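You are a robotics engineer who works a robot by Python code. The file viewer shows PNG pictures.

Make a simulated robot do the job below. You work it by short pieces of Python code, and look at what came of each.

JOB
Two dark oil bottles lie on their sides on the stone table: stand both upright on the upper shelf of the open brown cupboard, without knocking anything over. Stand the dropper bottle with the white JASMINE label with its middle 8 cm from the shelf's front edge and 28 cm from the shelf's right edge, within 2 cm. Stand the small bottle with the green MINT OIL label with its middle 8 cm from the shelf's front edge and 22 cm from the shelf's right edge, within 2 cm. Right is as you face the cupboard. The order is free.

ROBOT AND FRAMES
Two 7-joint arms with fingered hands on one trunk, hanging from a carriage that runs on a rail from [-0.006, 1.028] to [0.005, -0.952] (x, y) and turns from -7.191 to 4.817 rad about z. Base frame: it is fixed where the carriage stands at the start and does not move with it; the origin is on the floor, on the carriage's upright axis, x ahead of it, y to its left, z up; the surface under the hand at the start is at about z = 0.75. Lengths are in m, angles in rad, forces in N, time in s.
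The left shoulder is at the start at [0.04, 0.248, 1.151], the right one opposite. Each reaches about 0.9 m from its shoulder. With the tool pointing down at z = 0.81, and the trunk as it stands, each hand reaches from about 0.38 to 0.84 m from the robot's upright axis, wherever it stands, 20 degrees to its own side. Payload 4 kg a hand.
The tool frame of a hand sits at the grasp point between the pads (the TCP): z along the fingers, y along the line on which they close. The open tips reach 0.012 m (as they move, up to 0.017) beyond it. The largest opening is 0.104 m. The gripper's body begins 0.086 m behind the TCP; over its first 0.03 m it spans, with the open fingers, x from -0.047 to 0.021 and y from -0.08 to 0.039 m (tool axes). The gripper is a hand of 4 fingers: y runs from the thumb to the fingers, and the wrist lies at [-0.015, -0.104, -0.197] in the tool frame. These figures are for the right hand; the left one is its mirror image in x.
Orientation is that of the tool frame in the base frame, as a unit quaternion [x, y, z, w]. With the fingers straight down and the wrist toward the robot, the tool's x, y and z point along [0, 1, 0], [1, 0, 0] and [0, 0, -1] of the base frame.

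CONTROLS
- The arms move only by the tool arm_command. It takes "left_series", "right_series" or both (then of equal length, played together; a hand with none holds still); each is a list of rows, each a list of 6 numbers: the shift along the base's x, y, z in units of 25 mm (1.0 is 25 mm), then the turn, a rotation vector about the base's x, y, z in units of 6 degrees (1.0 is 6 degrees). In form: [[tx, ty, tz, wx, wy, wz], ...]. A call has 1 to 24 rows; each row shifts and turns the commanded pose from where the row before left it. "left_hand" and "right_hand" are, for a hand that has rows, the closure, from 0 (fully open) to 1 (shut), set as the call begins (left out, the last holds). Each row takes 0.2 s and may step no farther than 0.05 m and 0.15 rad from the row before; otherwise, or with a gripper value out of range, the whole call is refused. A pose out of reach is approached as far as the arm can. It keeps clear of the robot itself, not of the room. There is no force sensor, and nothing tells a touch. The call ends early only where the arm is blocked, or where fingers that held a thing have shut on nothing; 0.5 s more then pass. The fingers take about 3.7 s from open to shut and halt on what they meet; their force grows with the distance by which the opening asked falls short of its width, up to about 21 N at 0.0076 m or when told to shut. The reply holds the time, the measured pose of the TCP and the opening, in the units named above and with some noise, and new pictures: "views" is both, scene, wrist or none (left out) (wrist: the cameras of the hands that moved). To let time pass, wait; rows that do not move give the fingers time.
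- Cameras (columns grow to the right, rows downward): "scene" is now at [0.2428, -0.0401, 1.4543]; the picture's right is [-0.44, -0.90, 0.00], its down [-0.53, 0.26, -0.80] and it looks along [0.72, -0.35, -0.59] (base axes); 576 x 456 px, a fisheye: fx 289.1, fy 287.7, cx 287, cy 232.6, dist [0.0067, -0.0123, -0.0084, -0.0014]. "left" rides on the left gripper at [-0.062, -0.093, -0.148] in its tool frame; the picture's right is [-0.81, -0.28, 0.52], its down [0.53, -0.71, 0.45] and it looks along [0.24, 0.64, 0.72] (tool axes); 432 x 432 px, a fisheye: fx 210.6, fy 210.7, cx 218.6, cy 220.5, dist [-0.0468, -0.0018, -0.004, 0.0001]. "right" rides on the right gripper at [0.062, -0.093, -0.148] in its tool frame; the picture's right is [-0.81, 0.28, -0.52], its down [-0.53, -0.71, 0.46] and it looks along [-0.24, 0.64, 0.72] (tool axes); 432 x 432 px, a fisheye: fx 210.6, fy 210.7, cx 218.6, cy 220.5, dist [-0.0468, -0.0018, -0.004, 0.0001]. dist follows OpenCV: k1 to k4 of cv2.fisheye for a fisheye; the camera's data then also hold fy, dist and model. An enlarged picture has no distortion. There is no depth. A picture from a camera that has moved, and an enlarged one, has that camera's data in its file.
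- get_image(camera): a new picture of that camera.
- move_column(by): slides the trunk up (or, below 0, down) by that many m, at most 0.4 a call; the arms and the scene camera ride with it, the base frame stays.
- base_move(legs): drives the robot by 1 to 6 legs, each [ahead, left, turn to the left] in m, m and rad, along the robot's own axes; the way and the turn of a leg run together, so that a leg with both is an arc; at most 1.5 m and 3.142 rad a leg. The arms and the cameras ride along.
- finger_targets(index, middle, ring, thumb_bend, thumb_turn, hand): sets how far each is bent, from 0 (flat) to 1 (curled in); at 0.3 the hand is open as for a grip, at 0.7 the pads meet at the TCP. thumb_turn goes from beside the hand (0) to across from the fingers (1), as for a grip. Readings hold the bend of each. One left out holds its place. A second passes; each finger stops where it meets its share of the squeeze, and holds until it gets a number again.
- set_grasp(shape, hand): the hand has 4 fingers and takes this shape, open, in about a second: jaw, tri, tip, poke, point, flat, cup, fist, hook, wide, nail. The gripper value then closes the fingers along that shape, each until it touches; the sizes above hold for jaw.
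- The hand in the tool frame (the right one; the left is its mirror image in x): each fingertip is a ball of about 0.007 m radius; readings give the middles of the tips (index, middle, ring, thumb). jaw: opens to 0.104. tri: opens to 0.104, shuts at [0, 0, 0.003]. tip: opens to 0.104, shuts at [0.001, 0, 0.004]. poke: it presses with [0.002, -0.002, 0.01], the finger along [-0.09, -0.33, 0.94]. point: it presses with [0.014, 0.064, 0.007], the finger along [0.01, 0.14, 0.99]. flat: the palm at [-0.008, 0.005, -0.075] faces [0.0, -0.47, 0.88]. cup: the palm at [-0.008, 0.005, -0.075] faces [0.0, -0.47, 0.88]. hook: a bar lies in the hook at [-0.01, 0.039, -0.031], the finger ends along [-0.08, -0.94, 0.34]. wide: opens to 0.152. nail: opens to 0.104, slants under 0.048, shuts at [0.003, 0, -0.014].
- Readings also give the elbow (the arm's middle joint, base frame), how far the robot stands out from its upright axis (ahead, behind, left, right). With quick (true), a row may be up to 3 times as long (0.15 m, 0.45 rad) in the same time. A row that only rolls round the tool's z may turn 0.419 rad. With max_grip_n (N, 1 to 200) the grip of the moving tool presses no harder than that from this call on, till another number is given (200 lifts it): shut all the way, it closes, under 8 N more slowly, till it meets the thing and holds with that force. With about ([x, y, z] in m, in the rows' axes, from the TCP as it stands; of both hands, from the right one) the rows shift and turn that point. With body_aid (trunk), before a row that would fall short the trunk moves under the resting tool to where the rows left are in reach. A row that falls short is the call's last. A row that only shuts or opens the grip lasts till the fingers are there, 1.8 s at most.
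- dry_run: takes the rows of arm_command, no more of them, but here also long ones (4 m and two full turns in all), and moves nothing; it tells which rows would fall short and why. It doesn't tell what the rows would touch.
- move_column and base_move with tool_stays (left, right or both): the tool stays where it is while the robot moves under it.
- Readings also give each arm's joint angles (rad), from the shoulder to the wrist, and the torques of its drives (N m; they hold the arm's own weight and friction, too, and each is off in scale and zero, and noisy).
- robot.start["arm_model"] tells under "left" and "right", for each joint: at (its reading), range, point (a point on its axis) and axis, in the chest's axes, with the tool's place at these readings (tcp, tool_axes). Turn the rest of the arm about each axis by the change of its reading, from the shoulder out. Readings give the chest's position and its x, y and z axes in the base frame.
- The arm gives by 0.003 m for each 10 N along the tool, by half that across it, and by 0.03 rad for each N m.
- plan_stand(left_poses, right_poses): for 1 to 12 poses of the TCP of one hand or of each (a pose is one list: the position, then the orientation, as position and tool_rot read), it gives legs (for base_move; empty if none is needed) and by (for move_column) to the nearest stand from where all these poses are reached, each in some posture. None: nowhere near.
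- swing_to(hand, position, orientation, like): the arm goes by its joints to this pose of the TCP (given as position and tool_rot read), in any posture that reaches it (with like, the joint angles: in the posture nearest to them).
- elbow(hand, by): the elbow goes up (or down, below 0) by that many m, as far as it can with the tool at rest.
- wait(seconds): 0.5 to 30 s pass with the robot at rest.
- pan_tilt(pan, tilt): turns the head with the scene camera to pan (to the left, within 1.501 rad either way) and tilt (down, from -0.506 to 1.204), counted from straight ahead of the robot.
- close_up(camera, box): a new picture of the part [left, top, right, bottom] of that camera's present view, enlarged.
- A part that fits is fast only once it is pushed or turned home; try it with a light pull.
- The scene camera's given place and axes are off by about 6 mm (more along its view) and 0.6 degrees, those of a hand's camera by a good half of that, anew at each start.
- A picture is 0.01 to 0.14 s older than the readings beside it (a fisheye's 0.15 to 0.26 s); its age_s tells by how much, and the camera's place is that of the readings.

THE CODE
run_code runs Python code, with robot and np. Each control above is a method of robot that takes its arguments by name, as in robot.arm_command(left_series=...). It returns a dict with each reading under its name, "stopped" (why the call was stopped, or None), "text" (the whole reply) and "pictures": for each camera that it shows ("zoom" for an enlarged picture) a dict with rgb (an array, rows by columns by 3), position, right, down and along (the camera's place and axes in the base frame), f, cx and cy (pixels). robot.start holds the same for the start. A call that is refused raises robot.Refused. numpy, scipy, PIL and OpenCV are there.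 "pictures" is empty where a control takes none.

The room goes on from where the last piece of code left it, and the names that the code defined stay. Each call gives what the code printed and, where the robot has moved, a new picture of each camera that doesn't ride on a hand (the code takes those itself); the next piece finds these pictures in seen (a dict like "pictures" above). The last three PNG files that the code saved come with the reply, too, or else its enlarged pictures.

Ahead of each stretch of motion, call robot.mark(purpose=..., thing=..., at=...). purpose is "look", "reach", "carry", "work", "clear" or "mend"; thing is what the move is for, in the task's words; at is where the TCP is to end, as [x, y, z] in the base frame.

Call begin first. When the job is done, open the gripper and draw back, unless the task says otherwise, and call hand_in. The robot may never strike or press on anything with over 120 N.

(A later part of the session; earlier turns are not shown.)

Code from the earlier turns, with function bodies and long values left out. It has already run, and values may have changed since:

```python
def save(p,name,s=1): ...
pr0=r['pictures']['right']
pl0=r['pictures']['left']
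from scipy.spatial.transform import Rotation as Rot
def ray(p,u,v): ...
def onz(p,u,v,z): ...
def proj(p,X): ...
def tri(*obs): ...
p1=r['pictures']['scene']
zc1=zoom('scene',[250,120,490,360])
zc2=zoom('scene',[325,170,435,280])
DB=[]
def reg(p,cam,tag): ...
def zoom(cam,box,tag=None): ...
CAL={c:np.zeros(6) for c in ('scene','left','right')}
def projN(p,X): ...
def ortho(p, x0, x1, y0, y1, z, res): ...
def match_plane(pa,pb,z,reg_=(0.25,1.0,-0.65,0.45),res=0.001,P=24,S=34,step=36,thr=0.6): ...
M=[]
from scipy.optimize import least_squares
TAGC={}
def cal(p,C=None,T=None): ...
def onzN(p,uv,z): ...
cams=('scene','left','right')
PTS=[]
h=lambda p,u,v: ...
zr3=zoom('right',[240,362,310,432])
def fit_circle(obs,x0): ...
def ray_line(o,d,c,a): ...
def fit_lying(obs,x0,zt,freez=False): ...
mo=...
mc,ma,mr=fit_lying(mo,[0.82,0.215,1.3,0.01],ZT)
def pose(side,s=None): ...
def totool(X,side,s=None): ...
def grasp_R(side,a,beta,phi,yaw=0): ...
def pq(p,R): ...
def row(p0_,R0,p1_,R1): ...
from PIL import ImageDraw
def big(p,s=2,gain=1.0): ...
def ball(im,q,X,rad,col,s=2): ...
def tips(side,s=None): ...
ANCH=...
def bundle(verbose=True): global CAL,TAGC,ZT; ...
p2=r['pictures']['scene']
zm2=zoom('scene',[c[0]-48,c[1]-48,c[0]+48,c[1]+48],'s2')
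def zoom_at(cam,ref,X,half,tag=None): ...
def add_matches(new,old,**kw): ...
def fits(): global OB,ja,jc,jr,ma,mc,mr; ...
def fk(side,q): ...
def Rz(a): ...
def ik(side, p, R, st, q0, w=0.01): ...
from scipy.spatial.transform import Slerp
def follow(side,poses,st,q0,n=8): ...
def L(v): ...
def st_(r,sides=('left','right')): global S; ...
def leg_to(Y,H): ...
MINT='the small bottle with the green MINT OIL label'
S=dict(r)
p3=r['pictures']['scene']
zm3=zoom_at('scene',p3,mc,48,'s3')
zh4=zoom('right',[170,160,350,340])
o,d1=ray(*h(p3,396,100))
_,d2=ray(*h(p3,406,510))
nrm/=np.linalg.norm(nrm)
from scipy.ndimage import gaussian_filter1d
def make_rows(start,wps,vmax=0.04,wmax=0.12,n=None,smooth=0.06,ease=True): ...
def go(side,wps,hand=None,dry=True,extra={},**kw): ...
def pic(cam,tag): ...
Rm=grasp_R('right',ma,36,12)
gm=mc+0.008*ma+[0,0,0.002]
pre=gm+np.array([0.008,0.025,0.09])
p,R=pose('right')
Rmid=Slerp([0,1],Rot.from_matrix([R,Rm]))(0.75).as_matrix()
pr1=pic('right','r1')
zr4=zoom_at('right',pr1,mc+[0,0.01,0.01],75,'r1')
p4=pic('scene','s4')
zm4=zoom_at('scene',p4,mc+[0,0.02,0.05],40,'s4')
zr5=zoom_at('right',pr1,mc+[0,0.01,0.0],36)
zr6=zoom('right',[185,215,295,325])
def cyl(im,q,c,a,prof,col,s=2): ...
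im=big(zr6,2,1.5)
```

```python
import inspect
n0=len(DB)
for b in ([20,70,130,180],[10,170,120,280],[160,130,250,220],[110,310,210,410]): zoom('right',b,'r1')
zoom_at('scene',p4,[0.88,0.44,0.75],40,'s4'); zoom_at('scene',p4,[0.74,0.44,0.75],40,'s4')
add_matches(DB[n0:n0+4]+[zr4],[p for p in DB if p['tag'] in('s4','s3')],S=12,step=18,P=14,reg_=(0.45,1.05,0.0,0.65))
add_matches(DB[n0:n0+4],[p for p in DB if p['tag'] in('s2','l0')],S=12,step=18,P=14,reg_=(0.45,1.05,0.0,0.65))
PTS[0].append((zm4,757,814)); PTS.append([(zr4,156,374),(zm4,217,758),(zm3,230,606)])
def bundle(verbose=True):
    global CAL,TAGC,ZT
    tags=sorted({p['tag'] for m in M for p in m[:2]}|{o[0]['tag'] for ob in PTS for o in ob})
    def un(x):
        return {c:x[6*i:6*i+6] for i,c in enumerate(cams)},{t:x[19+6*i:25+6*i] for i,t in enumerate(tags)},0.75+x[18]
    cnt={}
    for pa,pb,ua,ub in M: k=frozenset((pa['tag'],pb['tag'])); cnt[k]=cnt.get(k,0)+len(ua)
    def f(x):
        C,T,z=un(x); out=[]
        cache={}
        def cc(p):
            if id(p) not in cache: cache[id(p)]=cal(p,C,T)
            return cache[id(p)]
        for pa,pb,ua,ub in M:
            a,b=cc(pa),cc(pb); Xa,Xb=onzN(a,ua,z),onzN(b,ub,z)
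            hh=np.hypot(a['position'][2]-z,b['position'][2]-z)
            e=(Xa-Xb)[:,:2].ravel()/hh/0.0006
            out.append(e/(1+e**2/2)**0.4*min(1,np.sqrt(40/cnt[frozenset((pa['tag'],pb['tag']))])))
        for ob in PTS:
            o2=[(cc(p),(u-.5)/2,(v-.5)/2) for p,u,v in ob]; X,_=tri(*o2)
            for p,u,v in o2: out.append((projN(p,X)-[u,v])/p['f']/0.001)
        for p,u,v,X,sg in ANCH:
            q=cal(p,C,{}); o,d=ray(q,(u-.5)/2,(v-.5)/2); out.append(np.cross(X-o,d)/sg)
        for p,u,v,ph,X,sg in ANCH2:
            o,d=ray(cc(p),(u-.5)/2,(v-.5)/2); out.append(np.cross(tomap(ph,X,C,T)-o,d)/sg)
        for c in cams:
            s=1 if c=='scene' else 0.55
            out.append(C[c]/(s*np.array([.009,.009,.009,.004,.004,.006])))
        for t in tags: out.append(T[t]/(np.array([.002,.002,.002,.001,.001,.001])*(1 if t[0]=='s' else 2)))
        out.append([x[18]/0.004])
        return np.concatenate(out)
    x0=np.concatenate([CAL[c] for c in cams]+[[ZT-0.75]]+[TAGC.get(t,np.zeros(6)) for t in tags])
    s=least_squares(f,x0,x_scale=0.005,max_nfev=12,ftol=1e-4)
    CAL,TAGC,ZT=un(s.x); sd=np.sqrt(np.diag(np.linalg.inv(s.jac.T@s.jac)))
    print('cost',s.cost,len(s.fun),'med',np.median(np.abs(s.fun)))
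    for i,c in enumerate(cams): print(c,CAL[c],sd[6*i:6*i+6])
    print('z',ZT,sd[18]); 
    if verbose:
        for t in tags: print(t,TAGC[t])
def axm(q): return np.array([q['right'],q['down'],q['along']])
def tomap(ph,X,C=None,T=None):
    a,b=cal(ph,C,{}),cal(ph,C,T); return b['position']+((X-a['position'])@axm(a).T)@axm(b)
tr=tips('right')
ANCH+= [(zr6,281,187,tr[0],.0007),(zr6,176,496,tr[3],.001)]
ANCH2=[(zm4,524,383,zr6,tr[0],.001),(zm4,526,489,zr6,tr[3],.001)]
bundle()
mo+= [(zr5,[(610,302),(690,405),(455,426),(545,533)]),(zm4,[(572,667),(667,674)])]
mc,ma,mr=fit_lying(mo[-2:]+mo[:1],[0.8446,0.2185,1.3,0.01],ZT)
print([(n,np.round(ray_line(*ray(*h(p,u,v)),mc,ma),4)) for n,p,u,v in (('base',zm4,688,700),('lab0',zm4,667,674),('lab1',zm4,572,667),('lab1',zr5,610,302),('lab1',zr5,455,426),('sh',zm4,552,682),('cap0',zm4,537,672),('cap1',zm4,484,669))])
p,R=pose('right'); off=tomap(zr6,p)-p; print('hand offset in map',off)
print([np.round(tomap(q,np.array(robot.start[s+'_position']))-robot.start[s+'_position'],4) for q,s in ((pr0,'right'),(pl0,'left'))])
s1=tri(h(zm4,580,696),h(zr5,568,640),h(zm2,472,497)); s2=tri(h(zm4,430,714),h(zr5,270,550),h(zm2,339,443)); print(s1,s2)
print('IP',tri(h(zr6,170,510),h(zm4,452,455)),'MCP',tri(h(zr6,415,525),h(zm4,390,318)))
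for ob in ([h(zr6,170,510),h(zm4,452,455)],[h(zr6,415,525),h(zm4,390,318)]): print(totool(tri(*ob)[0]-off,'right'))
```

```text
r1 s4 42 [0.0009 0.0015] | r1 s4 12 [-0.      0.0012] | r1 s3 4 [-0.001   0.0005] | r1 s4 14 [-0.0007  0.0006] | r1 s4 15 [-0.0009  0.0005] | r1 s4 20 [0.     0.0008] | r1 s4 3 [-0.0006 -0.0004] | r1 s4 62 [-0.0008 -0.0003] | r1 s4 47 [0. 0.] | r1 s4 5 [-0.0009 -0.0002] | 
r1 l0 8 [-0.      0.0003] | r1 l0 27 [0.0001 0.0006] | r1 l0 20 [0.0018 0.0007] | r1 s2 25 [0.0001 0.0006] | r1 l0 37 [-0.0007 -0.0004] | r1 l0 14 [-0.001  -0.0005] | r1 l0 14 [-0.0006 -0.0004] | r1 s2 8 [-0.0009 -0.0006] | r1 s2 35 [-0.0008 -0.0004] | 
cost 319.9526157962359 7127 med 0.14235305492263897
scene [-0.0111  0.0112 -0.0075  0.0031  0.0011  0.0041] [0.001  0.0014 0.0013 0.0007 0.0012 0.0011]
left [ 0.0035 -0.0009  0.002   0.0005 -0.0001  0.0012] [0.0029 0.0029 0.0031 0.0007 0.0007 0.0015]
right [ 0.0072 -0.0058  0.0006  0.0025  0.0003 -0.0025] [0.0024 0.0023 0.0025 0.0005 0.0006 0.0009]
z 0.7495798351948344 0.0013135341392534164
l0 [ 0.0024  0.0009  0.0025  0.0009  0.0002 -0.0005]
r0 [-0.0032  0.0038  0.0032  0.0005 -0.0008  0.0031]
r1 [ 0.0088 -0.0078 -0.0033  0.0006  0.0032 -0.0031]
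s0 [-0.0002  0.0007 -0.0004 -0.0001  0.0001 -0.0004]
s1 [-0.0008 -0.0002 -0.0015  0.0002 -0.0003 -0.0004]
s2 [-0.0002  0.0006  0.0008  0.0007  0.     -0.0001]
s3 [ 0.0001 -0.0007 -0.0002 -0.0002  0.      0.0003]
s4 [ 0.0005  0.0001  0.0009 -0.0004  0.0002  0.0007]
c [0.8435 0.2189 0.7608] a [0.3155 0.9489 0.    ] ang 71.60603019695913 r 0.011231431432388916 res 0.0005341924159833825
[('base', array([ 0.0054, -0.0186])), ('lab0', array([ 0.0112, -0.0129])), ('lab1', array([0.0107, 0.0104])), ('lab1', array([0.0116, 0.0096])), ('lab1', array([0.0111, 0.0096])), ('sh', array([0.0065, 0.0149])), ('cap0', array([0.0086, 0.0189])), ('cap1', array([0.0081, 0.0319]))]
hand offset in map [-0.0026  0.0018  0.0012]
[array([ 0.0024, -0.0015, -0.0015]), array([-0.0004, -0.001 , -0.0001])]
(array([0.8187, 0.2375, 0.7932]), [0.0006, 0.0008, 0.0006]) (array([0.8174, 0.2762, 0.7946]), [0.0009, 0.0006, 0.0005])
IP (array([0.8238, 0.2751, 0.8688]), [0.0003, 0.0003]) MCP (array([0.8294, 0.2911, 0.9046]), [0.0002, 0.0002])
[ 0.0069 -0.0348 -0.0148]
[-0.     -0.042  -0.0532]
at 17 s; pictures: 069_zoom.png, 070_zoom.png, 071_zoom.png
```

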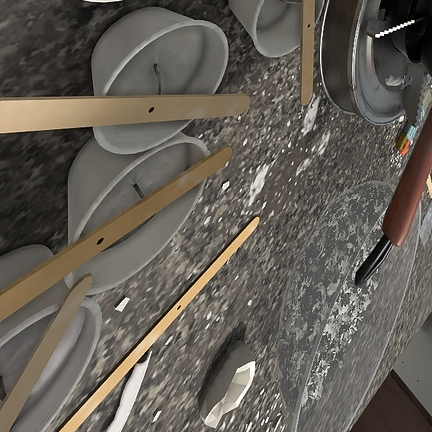

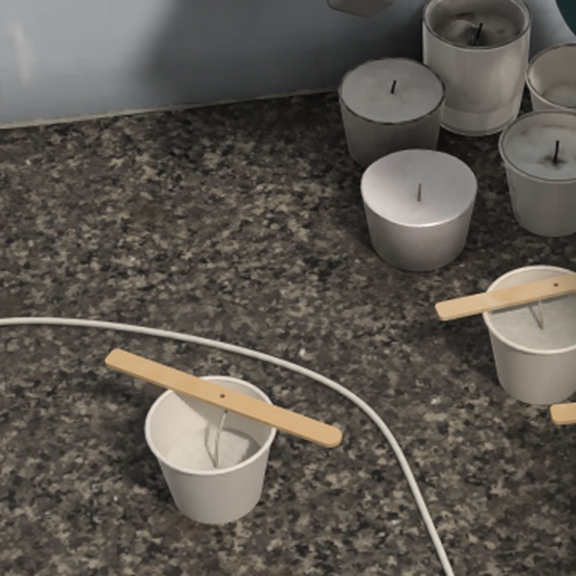

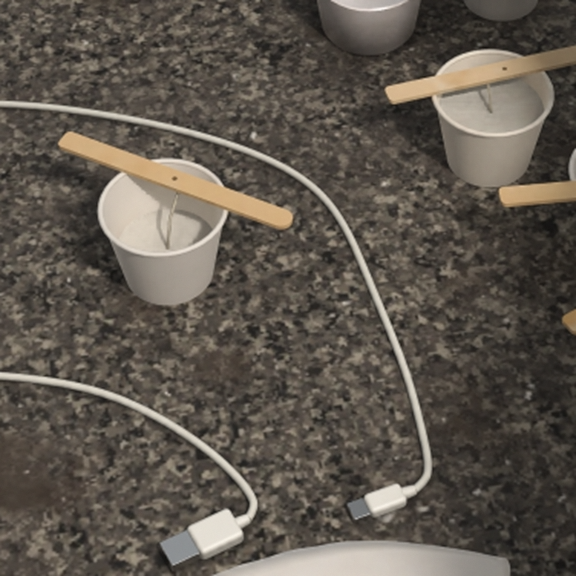

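```python
h1=tri(h(zr4,532,674),h(zm4,757,814),h(zm2,495,645))[0]; h2=tri(h(zr4,156,374),h(zm4,217,758))[0]
def outline(q,pts,z): return np.array([onz(*h(q,u,v),z) for u,v in pts])
o1=outline(zm4,[(562,697),(570,685),(582,680),(594,684),(569,708),(620,738),(640,714)],0.7938)
o2=outline(zr5,[(327,545),(318,510),(290,495),(310,590),(270,612),(150,595),(150,465)],0.7942)
c1,_=fit_circle([(zm4,[(550,800),(797,820),(690,727),(680,895)]),(zr4,[(379,690),(579,580),(445,761),(430,560)])],[0.78,0.23,0.79,0.028])
c2,_=fit_circle([(zm4,[(104,487),(329,485),(220,415),(220,553)]),(zr4,[(505,110),(595,10),(415,55)])],[0.91,0.3,0.79,0.028])
def ring(c): t=np.linspace(0,2*np.pi,60); return np.c_[c[0]+c[3]*np.cos(t),c[1]+c[3]*np.sin(t),np.full(60,c[2])]
mn=np.array([ma[1],-ma[0],0])
print(c1,c2); print(np.c_[(o1-mc)@ma,(o1-mc)@mn].T); print(np.c_[(o2-mc)@ma,(o2-mc)@mn].T)
def chain(js,n=8):
    js=np.array(js,float); return np.concatenate([np.linspace(a,b,n) for a,b in zip(js[:-1],js[1:])])
TH=chain([[0,-.0235,.003,.0078],[0,-.033,-.015,.0105],[0,-.042,-.052,.012],[.003,-.038,-.08,.018]])
IX=chain([[0,.0225,.004,.0075],[.002,.03,-.01,.009],[.006,.034,-.037,.01],[.01,.022,-.07,.014]])
def clr(ch,p,R,obs):
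    C=p+ch[:,:3]@R.T; return (np.linalg.norm(C[:,None]-obs[None],axis=2)-ch[:,3:4]).min()
for be in (36,40,44):
  for ph in (12,16,20):
    R=grasp_R('right',ma,be,ph); g=mc+0.004*ma+[0,0,0.003]-0.0035*R[:,2]+0.001*mn
    print(be,ph,np.round([clr(TH,g,R,o1),clr(TH,g,R,o2),clr(TH,g,R,ring(c1)),clr(IX,g,R,ring(c2)),((g+IX[:,:3]@R.T)[:,2]-IX[:,3]).min()-ZT],4),'cam',g+R@[.062,-.093,-.148])
```

```text
[0.7791 0.228  0.7929 0.0284] [0.9086 0.3051 0.7944 0.0275]
[[ 0.0147  0.0129  0.0101  0.0073  0.0129  0.0008 -0.0037]
 [-0.0313 -0.0268 -0.0247 -0.0257 -0.0348 -0.0434 -0.0345]]
[[ 0.042   0.0453  0.0488  0.0403  0.0422  0.0533  0.0619]
 [-0.0392 -0.0376 -0.0384 -0.0429 -0.0466 -0.0521 -0.0447]]
36 12 [-0.0048  0.0083  0.0074  0.0121  0.0017] cam [0.8203 0.3775 0.8674]
36 16 [-0.0052  0.0107  0.0079  0.0106  0.0001] cam [0.8273 0.3752 0.8722]
36 20 [-0.0052  0.0134  0.0088  0.0094 -0.0013] cam [0.8346 0.3727 0.8765]
40 12 [-0.0034  0.0055  0.0082  0.007   0.0017] cam [0.8201 0.3835 0.8577]
40 16 [-0.0037  0.0082  0.0085  0.0056  0.0002] cam [0.8265 0.3814 0.8627]
40 20 [-0.0041  0.0109  0.0093  0.0044 -0.0013] cam [0.8332 0.3792 0.8672]
44 12 [-0.0019  0.0027  0.009   0.0021  0.0017] cam [0.8197 0.3889 0.8476]
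44 16 [-0.0025  0.0058  0.0092  0.0007  0.0002] cam [0.8254 0.387  0.8528]
44 20 [-0.003   0.0085  0.0098 -0.0003 -0.0013] cam [0.8314 0.385  0.8576]
at 17 s; pictures: none, as the robot has not moved
```

```python
TH=chain([[0,-.0215,.003,.0078],[0,-.0318,-.015,.0105],[0,-.0415,-.052,.012],[.003,-.038,-.08,.018]])
IX=chain([[0,.0205,.004,.0073],[.002,.029,-.01,.009],[.006,.034,-.037,.01],[.01,.022,-.07,.014]])
for be in (14,18,22,26):
  for ph in (8,11,14):
    R=grasp_R('right',ma,be,ph); g=mc+0.0255*ma+[0,0,0.002]-0.0035*R[:,2]+0.002*mn
    print(be,ph,np.round([clr(TH,g,R,o1),clr(TH,g,R,o2),clr(TH,g,R,ring(c1)),clr(IX,g,R,ring(c2)),((g+IX[:,:3]@R.T)[:,2]-IX[:,3]).min()-ZT],4))
Rm=grasp_R('right',ma,20,12); gmm=mc+0.0255*ma+[0,0,0.002]-0.0035*Rm[:,2]+0.002*mn
for dz in (0.01,0.02,0.03,0.04,0.05):
    g=gmm+dz*(np.array([0,0,1])+0.15*mn+0.2*ma); print(dz,np.round([clr(TH,g,Rm,o1),clr(TH,g,Rm,o2),clr(IX,g,Rm,ring(c2))],4))
```

```text
14 8 [0.0066 0.0035 0.0173 0.0207 0.0026]
14 11 [0.0068 0.0051 0.0181 0.0201 0.0015]
14 14 [0.0072 0.0069 0.019  0.0194 0.0005]
18 8 [0.0082 0.002  0.0185 0.0169 0.0026]
18 11 [0.0083 0.0038 0.0193 0.0161 0.0016]
18 14 [0.0084 0.0057 0.0199 0.0153 0.0005]
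22 8 [0.0098 0.0007 0.0198 0.013  0.0026]
22 11 [0.0097 0.0027 0.0202 0.0119 0.0016]
22 14 [0.0096 0.0046 0.0207 0.0111 0.0005]
26 8 [ 0.0114 -0.0007  0.0209  0.0089  0.0026]
26 11 [0.011  0.0015 0.0212 0.0078 0.0016]
26 14 [0.0108 0.0035 0.0216 0.007  0.0005]
0.01 [0.0099 0.0069 0.0177]
0.02 [0.0121 0.0111 0.0217]
0.03 [0.015  0.0167 0.025 ]
0.04 [0.0208 0.0225 0.0284]
0.05 [0.0287 0.0287 0.032 ]
at 17 s; pictures: none, as the robot has not moved
```

```python
Rm=grasp_R('right',ma,18,13); gmm=mc+0.0255*ma+[0,0,0.0025]-0.0035*Rm[:,2]+0.0015*mn
up=np.array([0,0,1])+0.1*mn+0.1*ma
robot.mark(purpose='reach',thing=MINT,at=L(gmm-off))
r=go('right',[(gmm-off+0.055*up,Rm),(gmm-off+0.018*up,Rm)],hand=0.72,vmax=0.016,wmax=0.09)
pr2=pic('right','r2'); p5=pic('scene','s5')
zr7=zoom_at('right',pr2,gmm-0.012*mn+[0,0,0.012],55,'r2'); im=big(zr7,2,1.5)
MP=[(-0.0186,mr),(0.010,mr),(0.019,.009),(0.0325,.009)]
cyl(im,cal(zr7,None,{'r2':TAGC['r1']}),mc,ma,MP,'red'); im.save('a.png')
zm5=zoom_at('scene',p5,gmm+[0,0,0.02],32); zm5['tag']='s5'; im=big(zm5,2,1.5); q=cal(zm5,None,{'s5':TAGC['s4']})
cyl(im,q,mc,ma,MP,'red')
for X in tips('right')[[0,3]]: ball(im,q,X+off,0.007,'yellow')
im.save('b.png')
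```

```text
t 19.3 stopped None base [-0.0054, 0.3995, 1.016] chest [-0.0025, 0.3988, 1.1503]
right [0.8585, 0.245, 0.7819] [0.788, 0.585, -0.192, 0.003] gap 0.0296 bend [0.58, 0.93, 0.95, 0.58, 1.0] 
  tips [[0.0, 0.0215, 0.0035], [-0.009, -0.0037, -0.0464], [-0.0251, -0.0073, -0.0561], [0.0003, -0.0227, 0.0025]] 
  q [0.801, 1.518, -1.239, 1.096, -1.955, 1.147, -2.169] elbow [0.5246, 0.1652, 1.1257] tau [8.6, 13.48, 5.56, -2.14, -0.35, -0.1, -0.02]
rows 8 err [-0.0003  0.0023 -0.0015] [-0.3595 -0.1919 -0.4157]
at 19 s; pictures: scene, a.png, b.png
```

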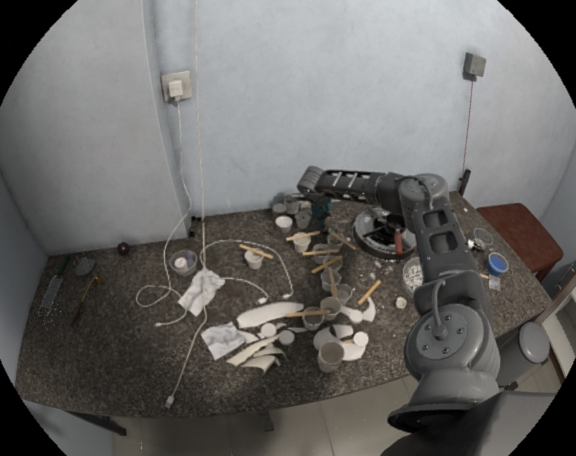

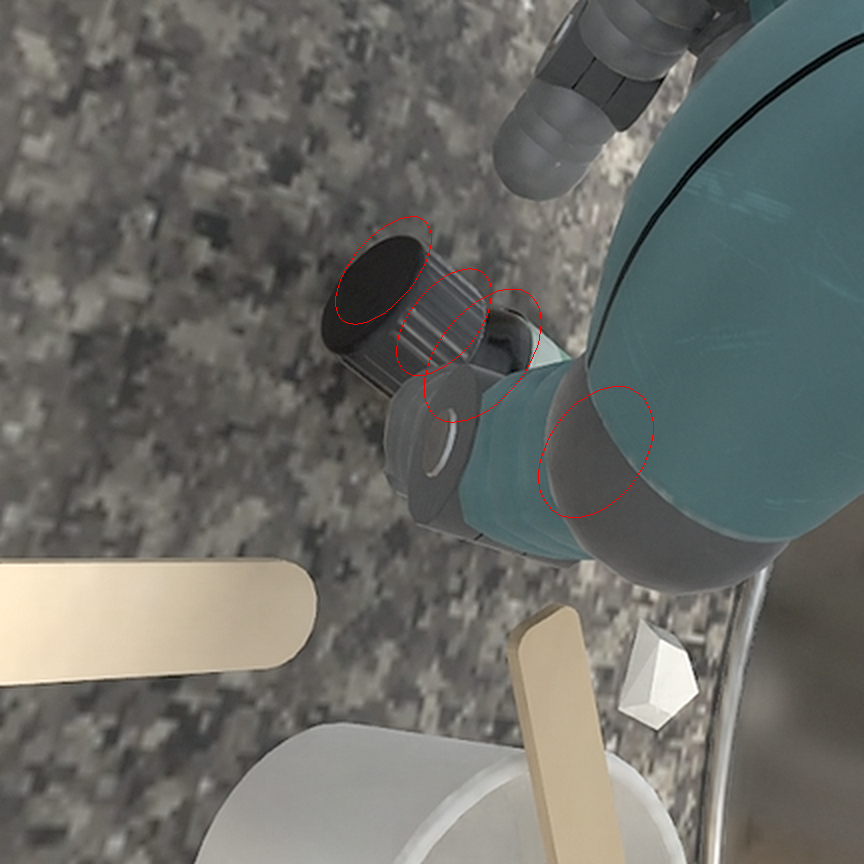

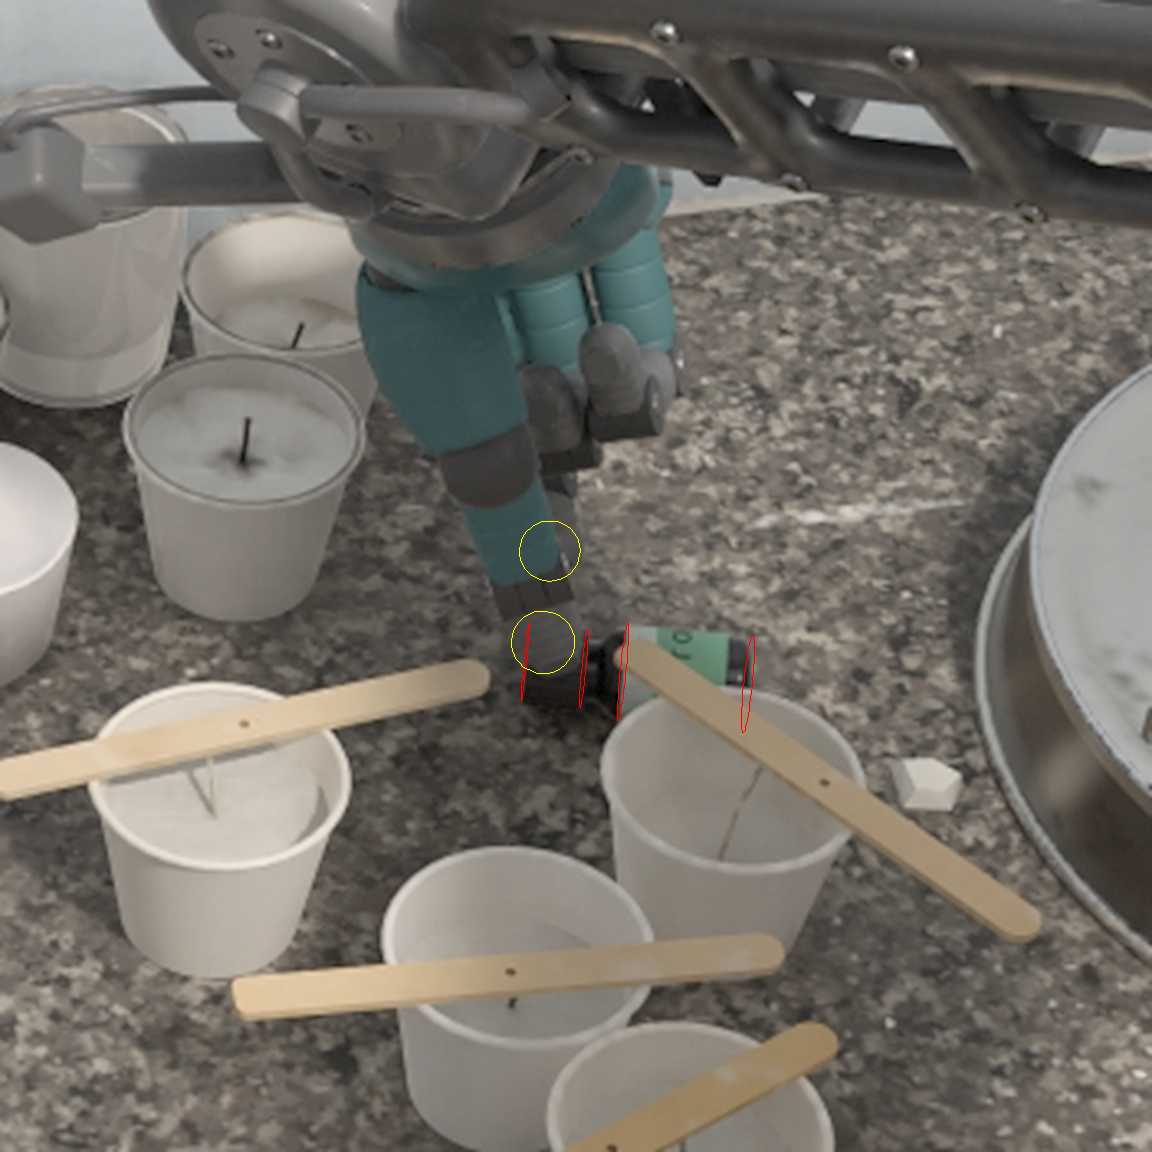

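```python
def localize(tag,refs,pts=[],**kw):
    new=[p for p in DB if p['tag']==tag]; ob=[]
    for pa in new:
        for pb in [p for p in DB if p['tag'] in refs]:
            o=match_plane(pa,pb,ZT,**kw)
            if len(o)>=2: ob.append((pa,np.array([k[0] for k in o]),onzN(cal(pb),np.array([k[1] for k in o]),ZT)))
    n=sum(len(o[1]) for o in ob)
    def f(x):
        out=[]
        for pa,ua,X in ob:
            e=(onzN(cal(pa,None,{tag:x}),ua,ZT)-X)[:,:2].ravel()/0.0004; out.append(e/(1+e**2/2)**0.4*min(1,np.sqrt(60/n)))
        for pa,u,v,X in pts:
            o,d=ray(cal(pa,None,{tag:x}),(u-.5)/2,(v-.5)/2); out.append(np.cross(X-o,d)/0.0004)
        out.append(x/np.array([.006]*3+[.003]*3)); return np.concatenate(out)
    s=least_squares(f,np.zeros(6),x_scale=0.005); TAGC[tag]=s.x; print('n',n,'corr',s.x,'med',np.median(np.abs(s.fun)))
for b in ([70,170,180,280],[150,150,250,250],[130,320,230,420],[20,120,130,230]): zoom('right',b,'r2')
localize('r2',('r1','s4','l0'),S=10,step=16,P=12,reg_=(0.5,1.05,0.0,0.6))
p,R=pose('right'); off=tomap(pr2,p)-p; print('off',off)
def bf(X): return np.round([(X-mc)@ma,(X-mc)@mn,X[2]-ZT],4)
print([bf(tomap(pr2,X)) for X in tips('right')[[0,3]]])
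im=big(zr7,2,1.5); cyl(im,cal(zr7),mc,ma,MP,'red')
for X in tips('right')[[0,3]]: ball(im,cal(zr7),tomap(pr2,X),0.007,'yellow'); ball(im,cal(zr7),X-p+gmm,0.007,'lime')
for X in np.r_[o1,o2]: ball(im,cal(zr7),X,0.0004,'blue')
im.save('a.png')
```

```text
n 466 corr [-0.0015  0.0038  0.0037 -0.0005 -0.001   0.0043] med 0.10461060043082264
off [ 0.002  -0.0023 -0.003 ]
[array([0.0266, 0.0289, 0.0214]), array([ 0.0277, -0.014 ,  0.0318])]
at 19 s; pictures: a.png
```

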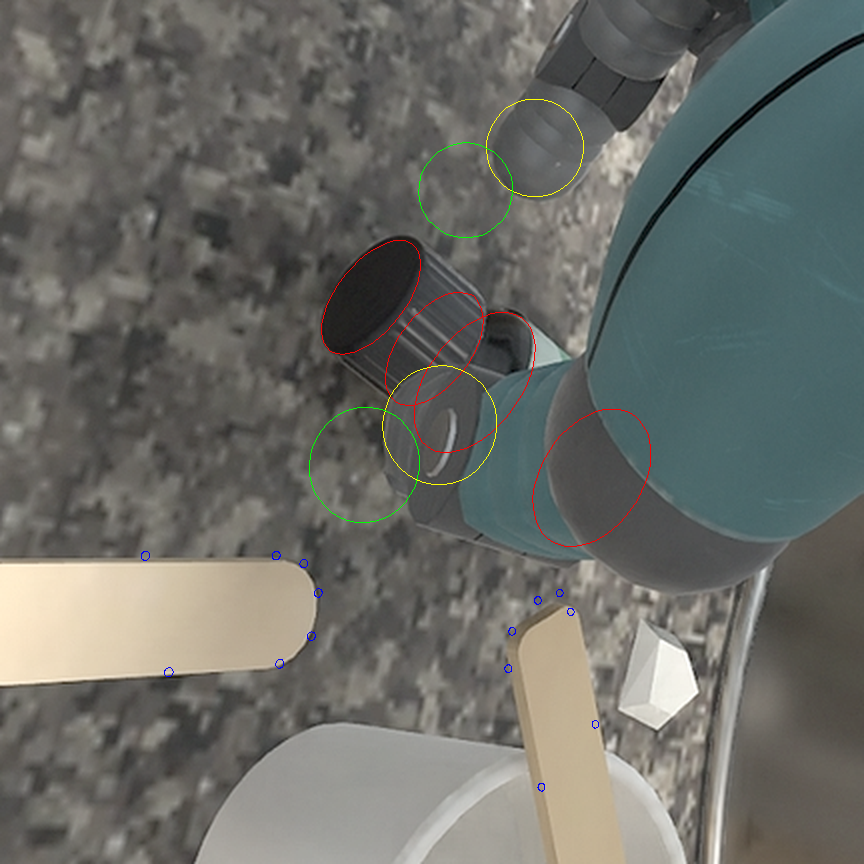

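```python
p,R=pose('right'); d=-0.0017*ma-0.0062*mn+np.array([0,0,-0.0128])
r=go('right',[(p+d,R)],n=3)
pr3=pic('right','r3')
zr8=zoom_at('right',pr3,gmm-0.012*mn+[0,0,0.012],55,'r3')
for b in ([70,170,180,280],[150,150,250,250],[130,320,230,420],[20,120,130,230]): zoom('right',b,'r3')
localize('r3',('r1','s4','r2'),S=10,step=16,P=12,reg_=(0.6,1.05,0.05,0.55))
p,R=pose('right'); off=tomap(pr3,p)-p; print('off',off)
print([bf(tomap(pr3,X)) for X in tips('right')[[0,3]]])
im=big(zr8,2,1.5); cyl(im,cal(zr8),mc,ma,MP,'red')
for X in tips('right')[[0,3]]: ball(im,cal(zr8),tomap(pr3,X),0.007,'yellow')
for X in np.r_[o1,o2]: ball(im,cal(zr8),X,0.0004,'blue')
im.save('a.png')
```

```text
t 20.3 stopped None base [-0.0053, 0.3995, 1.016] chest [-0.0027, 0.3988, 1.1503]
right [0.853, 0.2451, 0.7689] [0.787, 0.586, -0.192, 0.003] gap 0.0296 bend [0.58, 0.93, 0.95, 0.58, 1.0] 
  tips [[0.0, 0.0215, 0.0035], [-0.009, -0.0037, -0.0464], [-0.0251, -0.0073, -0.0561], [0.0003, -0.0227, 0.0025]] 
  q [0.777, 1.517, -1.253, 1.112, -1.951, 1.119, -2.14] elbow [0.5254, 0.1631, 1.1245] tau [9.27, 14.0, 5.89, -2.14, -0.34, 0.0, -0.01]
rows 3 err [ 0.0009 -0.0002 -0.0002] [0.0217 0.0223 0.1574]
n 456 corr [-0.0013  0.0027  0.0056  0.0033 -0.0034  0.0021] med 0.09080172529801829
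off [ 0.0044 -0.0026  0.0012]
[array([0.0255, 0.026 , 0.0126]), array([ 0.0265, -0.017 ,  0.023 ])]
at 20 s; pictures: scene, a.png
```

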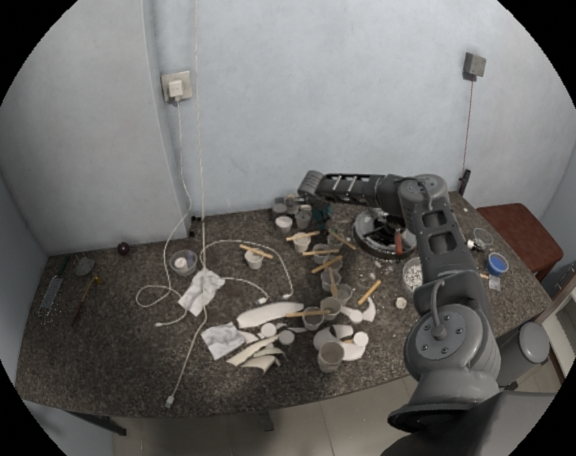

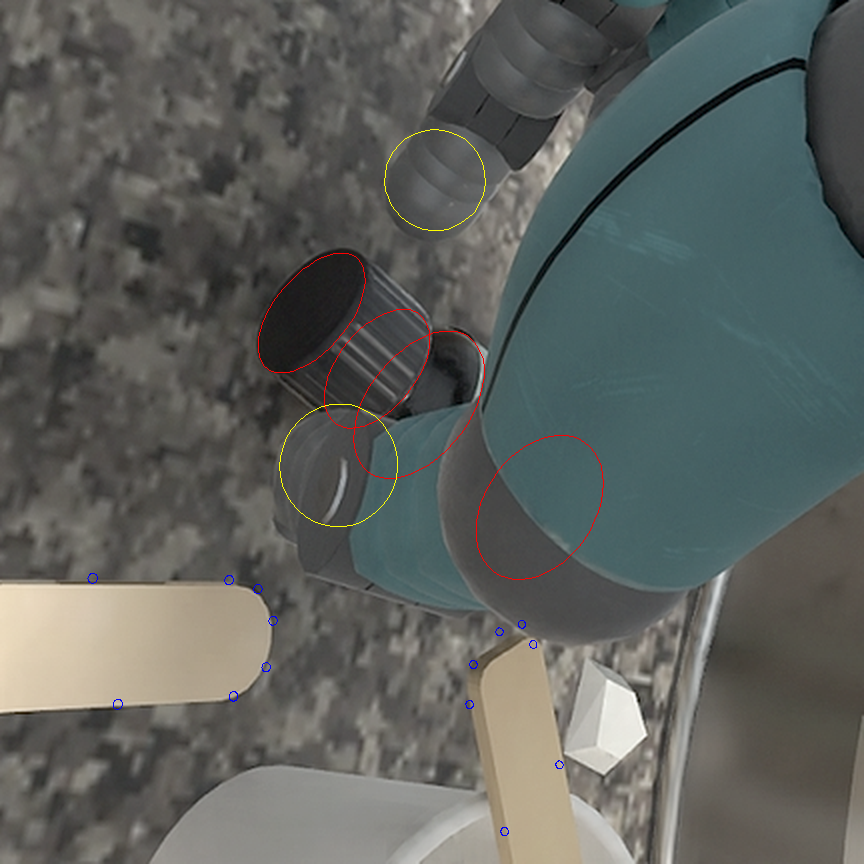

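```python
p,R=pose('right'); d=-0.0003*ma-0.0022*mn+np.array([0,0,-0.0047])
r=go('right',[(p+d,R)],n=1)
def look_r(tag):
    pr=pic('right',tag)
    z=zoom_at('right',pr,gmm-0.012*mn+[0,0,0.012],55,tag)
    for b in ([70,170,180,280],[150,150,250,250],[130,320,230,420],[20,120,130,230]): zoom('right',b,tag)
    localize(tag,('r1','r2'),S=10,step=16,P=12,reg_=(0.6,1.05,0.05,0.55))
    p,R=pose('right'); print('off',tomap(pr,p)-p)
    print([bf(tomap(pr,X)) for X in tips('right')[[0,3]]])
    im=big(z,2,1.5); cyl(im,cal(z),mc,ma,MP,'red')
    for X in tips('right')[[0,3]]: ball(im,cal(z),tomap(pr,X),0.007,'yellow')
    for X in np.r_[o1,o2]: ball(im,cal(z),X,0.0004,'blue')
    im.save('a.png'); return pr,z
pr4,zr9=look_r('r4')
```

```text
t 20.8 stopped None base [-0.0053, 0.3995, 1.016] chest [-0.0, 0.3976, 1.1511]
right [0.8516, 0.2445, 0.7677] [0.789, 0.584, -0.191, 0.004] gap 0.0301 bend [0.59, 0.93, 0.95, 0.58, 1.0] 
  tips [[0.0, 0.0215, 0.0035], [-0.009, -0.0037, -0.0464], [-0.0251, -0.0073, -0.0561], [0.0003, -0.0227, 0.0025]] 
  q [0.77, 1.52, -1.257, 1.119, -1.951, 1.11, -2.128] elbow [0.5257, 0.1647, 1.1254] tau [7.23, 12.1, 4.38, -1.69, -0.09, 0.07, -0.03]
rows 1 err [ 0.0008 -0.001   0.0035] [-0.0664 -0.2021 -0.2924]
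n 324 corr [-0.0052  0.0031  0.0037 -0.0001 -0.0013  0.003 ] med 0.09183384568200034
off [ 0.0013 -0.0018 -0.0018]
[array([0.0241, 0.0217, 0.0084]), array([ 0.0255, -0.0213,  0.0188])]
at 21 s; pictures: scene, a.png
```

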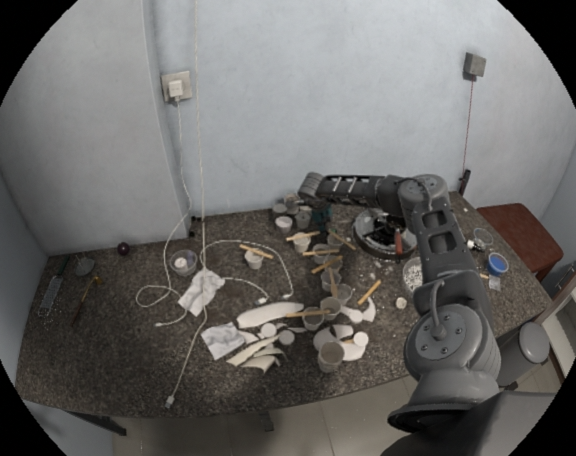

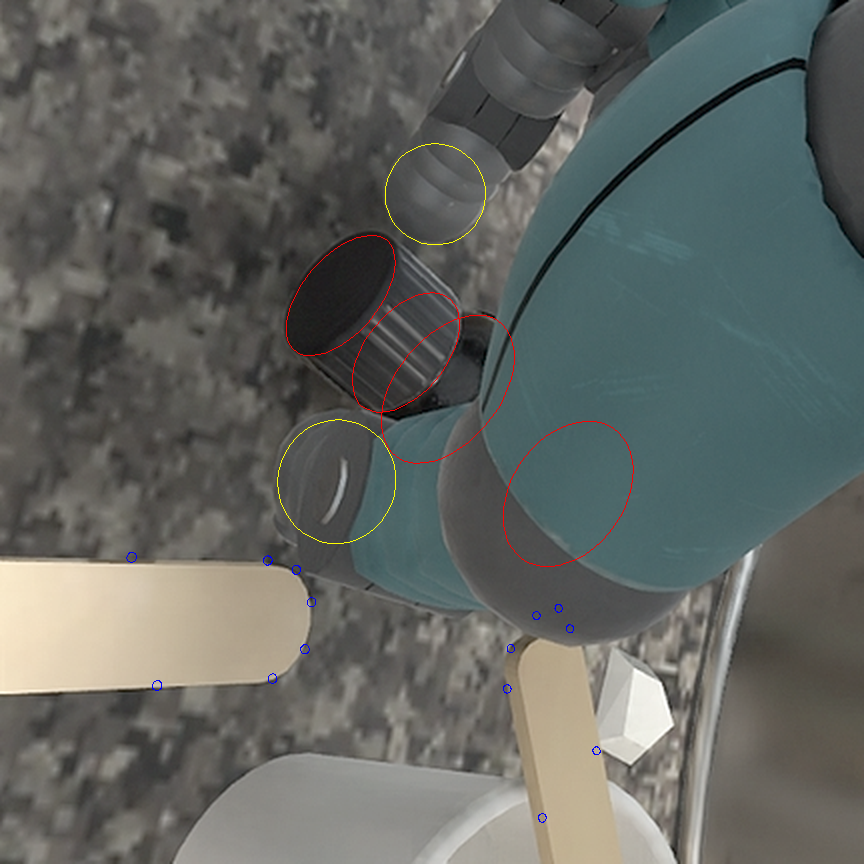

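```python
r=robot.arm_command(right_series=[[0]*6],right_hand=1.0,max_grip_n=10); st_(r,['right'])
pr5=pic('right','r5'); z=zoom('right',[175,220,265,310]); z['tag']='r5'; zr10=z; big(z,2,1.7).save('a.png')
print(r['text'][:200])
```

```text
t 22.3 stopped None base [-0.0054, 0.3995, 1.016] chest [-0.0004, 0.3975, 1.151]
right [0.8511, 0.2443, 0.7653] [0.788, 0.585, -0.192, 0.003] gap 0.0158 bend [0.65, 0.96, 0.99, 0.64, 1.0] 
  tips [[0.0012, 0.0134, 0.0043], [-0.0089, -0.003, -0.0518], [-0.0245, -0.0073, -0.061], [-0.0008, -0.0148, 0.0026]] 
  q [0.768, 1.518, -1.258, 1.117, -1.95, 1.11, -2.129] elbow [0.5257, 0.1647, 1.1254] tau [8.85, 12.44, 5.32, -2.21, -0.09, 0.06, -0.09]
time_s: 22.3
left_position: [0.1133, 1.023, 0.985]
left_tool_rot: [0.274, 0.962, 0.0, 0.001]
left_finger_gap: 0.1037
left_shape: jaw
left_bend: [0.3, 0.3, 0.3, 0.3, 0.97]
left_fingertips: [[-0.0058, 0
at 22 s; pictures: scene, a.png
```

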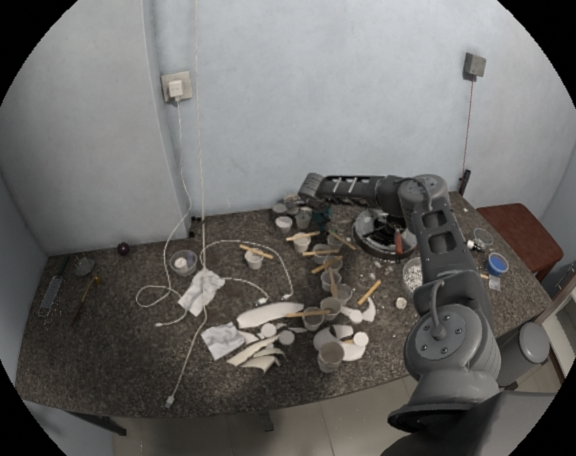

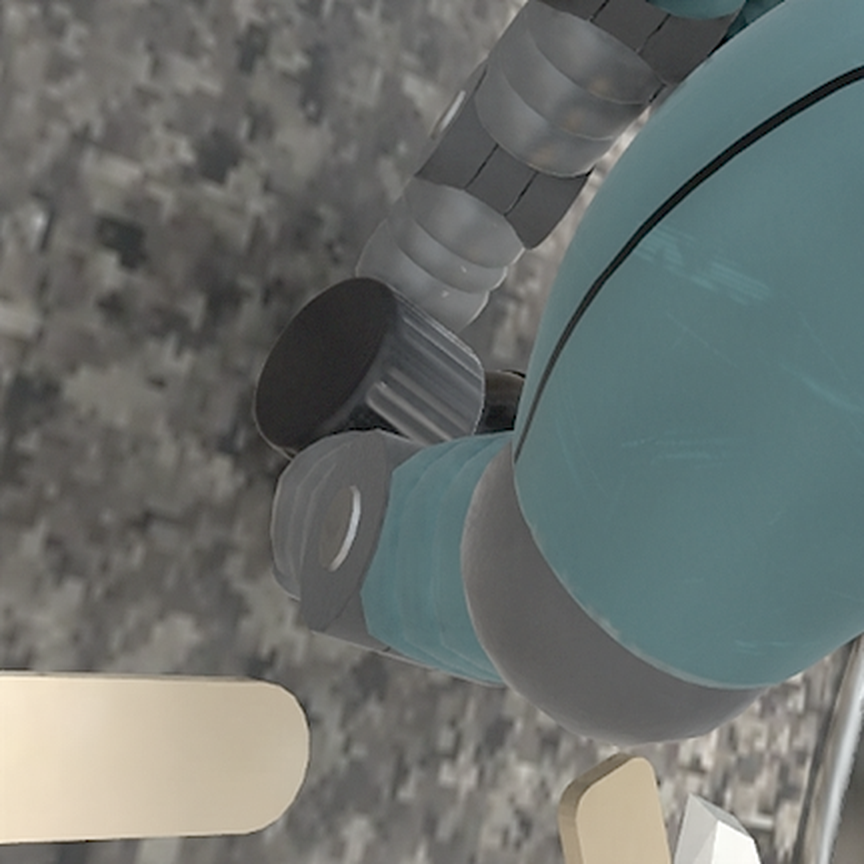

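```python
robot.mark(purpose='carry',thing=MINT,at=[-0.17,-1.40,0.50])
p,R=pose('right')
r=go('right',[(p+np.array([0,0,0.09])+0.008*mn,R)],n=6)
p6=pic('scene','s5'); pr6=pic('right','r6')
zm6=zoom_at('scene',p6,pose('right')[0]-[0,0,0.02],36); zm6['tag']='s4'; big(zm6,2,1.5).save('a.png')
zr11=zoom('right',[175,220,265,310]); zr11['tag']='r6'; big(zr11,2,1.7).save('b.png')
S6=dict(S)
```

```text
t 23.9 stopped None base [-0.0054, 0.3995, 1.016] chest [-0.0025, 0.3972, 1.1508]
right [0.8589, 0.2407, 0.8539] [0.788, 0.585, -0.191, 0.003] gap 0.013 bend [0.64, 0.99, 1.0, 0.65, 1.0] 
  tips [[-0.0001, 0.013, 0.0033], [-0.0078, -0.0033, -0.0565], [-0.025, -0.0055, -0.0627], [-0.0001, -0.016, 0.0025]] 
  q [0.848, 1.618, -1.143, 1.194, -1.96, 1.281, -2.224] elbow [0.5156, 0.1435, 1.1504] tau [8.75, 12.94, 6.61, -1.73, -0.36, 0.04, -0.1]
rows 6 err [ 0.0002 -0.0011 -0.0014] [ 0.067  -0.0903  0.0003]
at 24 s; pictures: scene, a.png, b.png
```

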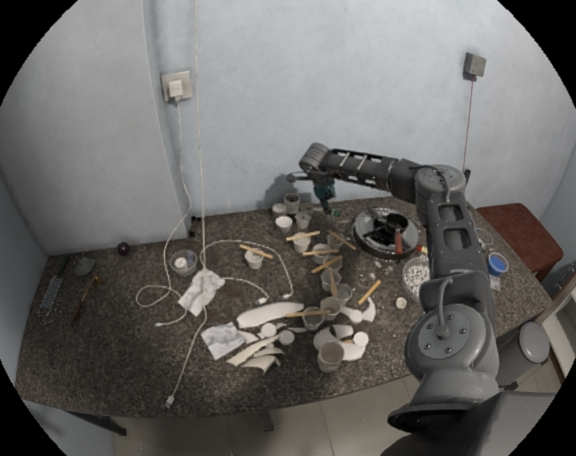

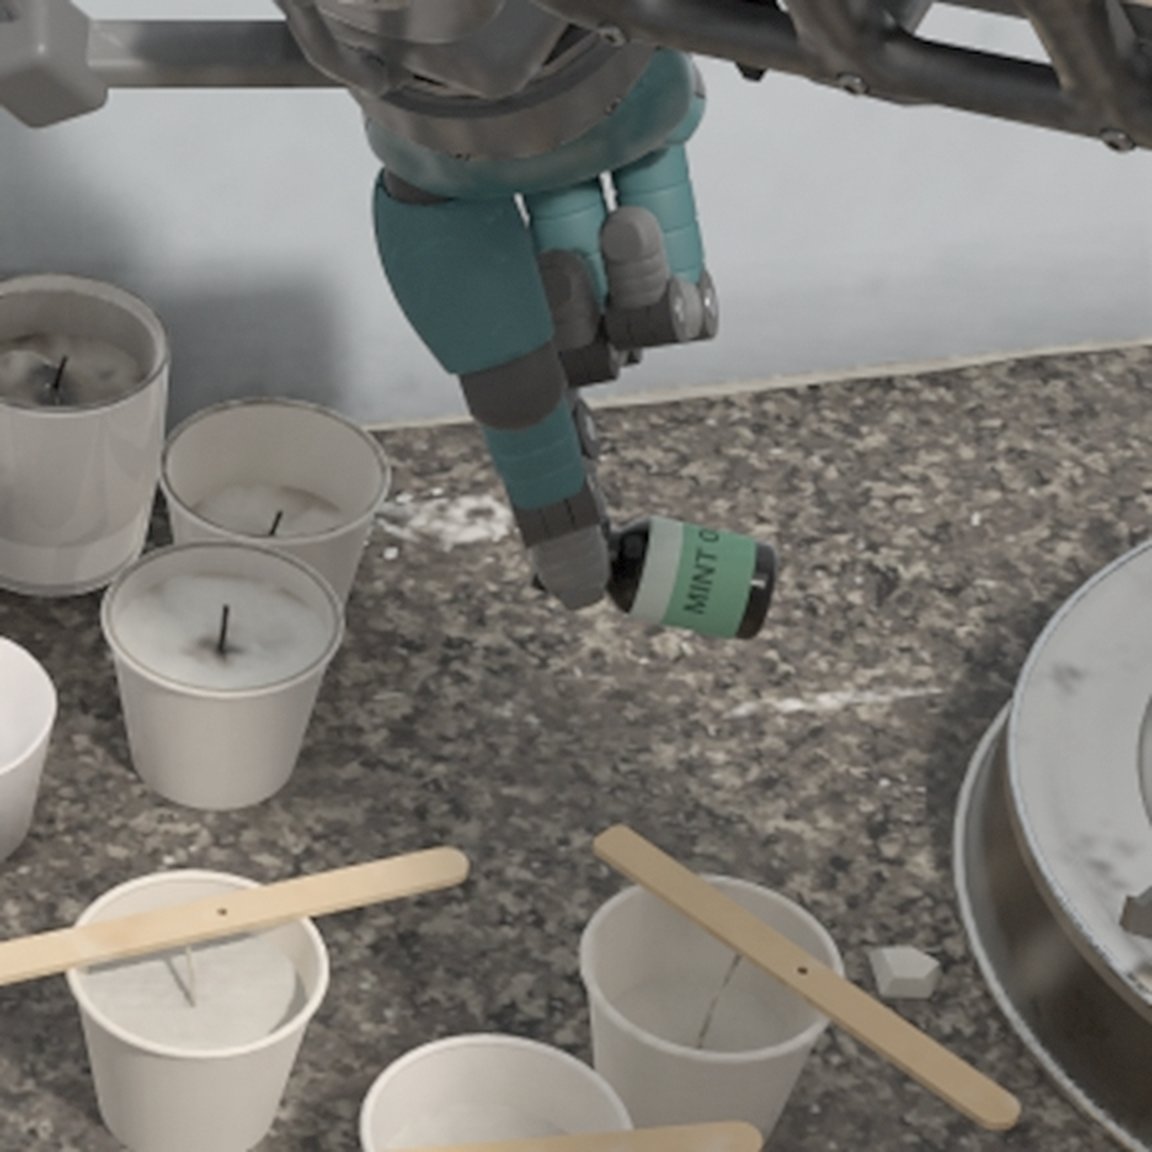

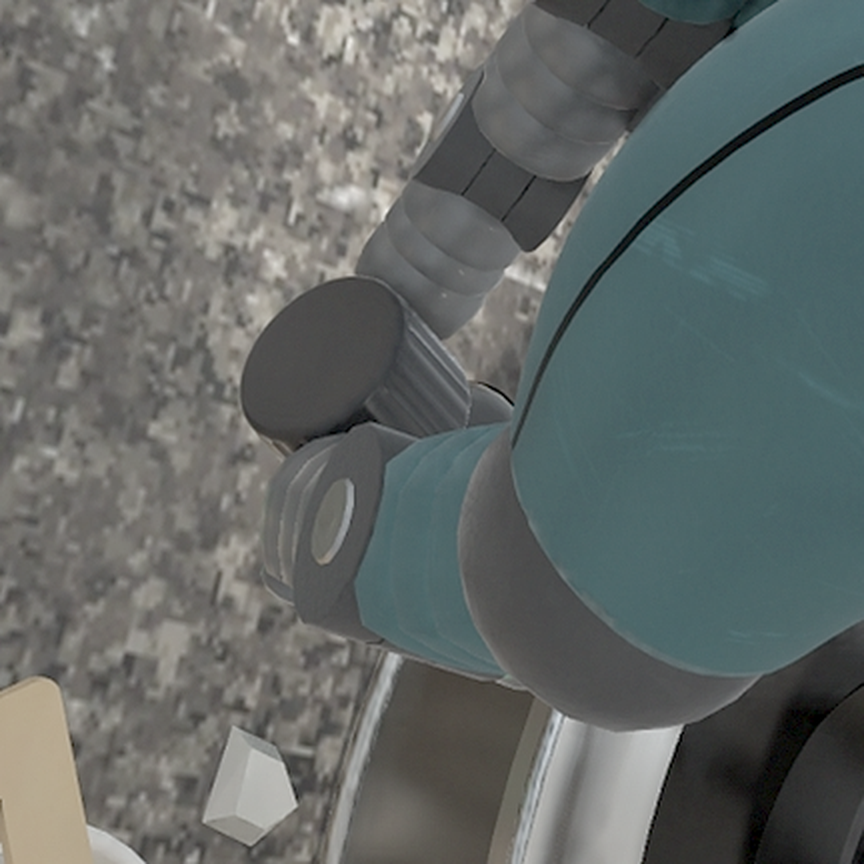

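```python
print('top FL',tri(h(zc1,97,350),h(zr3,578,712)))
print('top BL',tri(h(zc1,137,233),h(zr3,718,743)))
print('pink',tri(h(zc1,216,503),h(zr3,346,752)))
for z in (0.8,): print(z,[onz(*h(zc1,u,v),z) for u,v in ((97,350),(730,390),(650,261),(137,233),(997,614))],onz(*h(zr3,358,672),z),onz(*h(zr3,364,705),z))
for z in (0.45,0.46,0.47): print(z,[onz(*h(zc2,u,v),z) for u,v in ((835,811),(0,741),(711,461))])
print('table corner',onz(*h(p1,505,638),ZT))
def place_R(side,psi,beta):
    b=np.radians(beta); z=np.array([np.cos(b),0,-np.sin(b)]); x=np.array([np.sin(b),0,np.cos(b)])*(1 if side=='right' else -1)
    return Rz(np.radians(psi))@np.c_[x,np.cross(z,x),z]
st=(0.3995,1.016,1.151); C=Rz(st[1])
for loc,psi in (([0.56,-0.22,0.99],35),([0.56,-0.22,0.99],55),([0.6,-0.3,0.99],20)):
    print(loc,psi); pc=C@loc+[0,st[0],0]; Rc=C@place_R('right',psi,28)
    q=follow('right',[pose('right'),(pc,Rc)],st,S['right_joint angles'],n=16)
    print(robot.dry_run(right_series=make_rows(pose('right'),[(pc,Rc)])[0])['text'][:200])
    for stp,ps in (((-0.72,-1.571,0.88),-55),((-0.72,-1.571,0.88),-75)):
        C2=Rz(stp[1]); Rp=place_R('right',ps,28)
        follow('right',[(C2@(np.array(loc)-[0,0,.271])+[0,stp[0],0],C2@place_R('right',psi,28)),(np.array([-0.17,-1.40,0.50]),Rp)],stp,q)
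```

```text
top FL (array([ 0.3841, -1.3044,  0.7998]), [0.0029, 0.0029])
top BL (array([ 0.3846, -1.6945,  0.8029]), [0.0038, 0.0038])
pink (array([ 0.2206, -1.4131,  0.4872]), [0.0001, 0.0001])
0.8 [array([ 0.3816, -1.299 ,  0.8   ]), array([-0.4113, -1.3082,  0.8   ]), array([-0.4107, -1.703 ,  0.8   ]), array([ 0.3823, -1.6937,  0.8   ]), array([-0.5321, -0.9088,  0.8   ])] [ 0.3807 -0.8896  0.8   ] [ 0.3653 -0.889   0.8   ]
0.45 [array([-0.3952, -1.3175,  0.45  ]), array([ 0.0893, -1.3165,  0.45  ]), array([-0.3969, -1.6881,  0.45  ])]
0.46 [array([-0.3896, -1.3053,  0.46  ]), array([ 0.09  , -1.3043,  0.46  ]), array([-0.3913, -1.6721,  0.46  ])]
0.47 [array([-0.384, -1.293,  0.47 ]), array([ 0.0908, -1.2921,  0.47  ]), array([-0.3856, -1.6562,  0.47  ])]
table corner [ 0.3161 -0.5669  0.7496]
[0.56, -0.22, 0.99] 35
  q [ 2.26  0.95 -2.52  2.32 -2.81  1.13  0.06] err 0.066 elbow [0.537 0.315 1.26 ] J6 [0.384 0.584 1.09 ]
right hand would fall short: row 17 (row 17: joint 3, 5 at its end (1 is at the shoulder); short by 0.018 m and 0.052 rad; another posture of the arm reaches the last pose; with body_aid the robot loo
  q [ 1.67  0.31 -2.52  1.51 -2.81  1.01  0.43] err 0.173 elbow [-0.325 -1.076  0.886] J6 [-0.145 -1.213  0.615]
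  q [ 1.56  0.25 -2.47  1.45 -2.75  1.29  0.56] err 0.0768 elbow [-0.306 -1.079  0.852] J6 [-0.116 -1.198  0.579]
[0.56, -0.22, 0.99] 55
  q [ 0.75  1.34 -0.95  2.25 -2.81  0.69 -0.76] err 0.0012 elbow [0.536 0.209 1.09 ] J6 [0.458 0.552 1.07 ]
every row is in reach
right fingertips at the last pose, as now bent (base frame): [[0.492, 0.77, 0.989], [0.5, 0.711, 1.01], [0.504, 0.698, 0.998], [0.466, 0.757, 0.99]]
  q [ 0.19 -0.35  0.32  1.47 -2.81  0.39 -2.61] err 0.1329 elbow [-0.142 -0.848  0.583] J6 [-0.223 -1.189  0.548]
  q [ 0.27 -0.35  0.26  1.09 -2.33 -0.31 -2.95] err 0.3187 elbow [-0.14  -0.87   0.591] J6 [-0.146 -1.202  0.471]
[0.6, -0.3, 0.99] 20
  q [ 2.2   0.99 -2.52  2.19 -2.81  1.23  0.11] err 0.016 elbow [0.542 0.31  1.244] J6 [0.431 0.599 1.074]
every row is in reach
right fingertips at the last pose, as now bent (base frame): [[0.583, 0.753, 0.989], [0.556, 0.701, 1.01], [0.551, 0.687, 0.998], [0.555, 0.758, 0.989]]
  q [ 1.67  0.31 -2.52  1.51 -2.81  1.01  0.43] err 0.173 elbow [-0.325 -1.076  0.886] J6 [-0.145 -1.213  0.615]
  q [ 1.54  0.27 -2.44  1.45 -2.77  1.29  0.53] err 0.024 elbow [-0.312 -1.077  0.847] J6 [-0.116 -1.198  0.579]
at 24 s; pictures: scene
```

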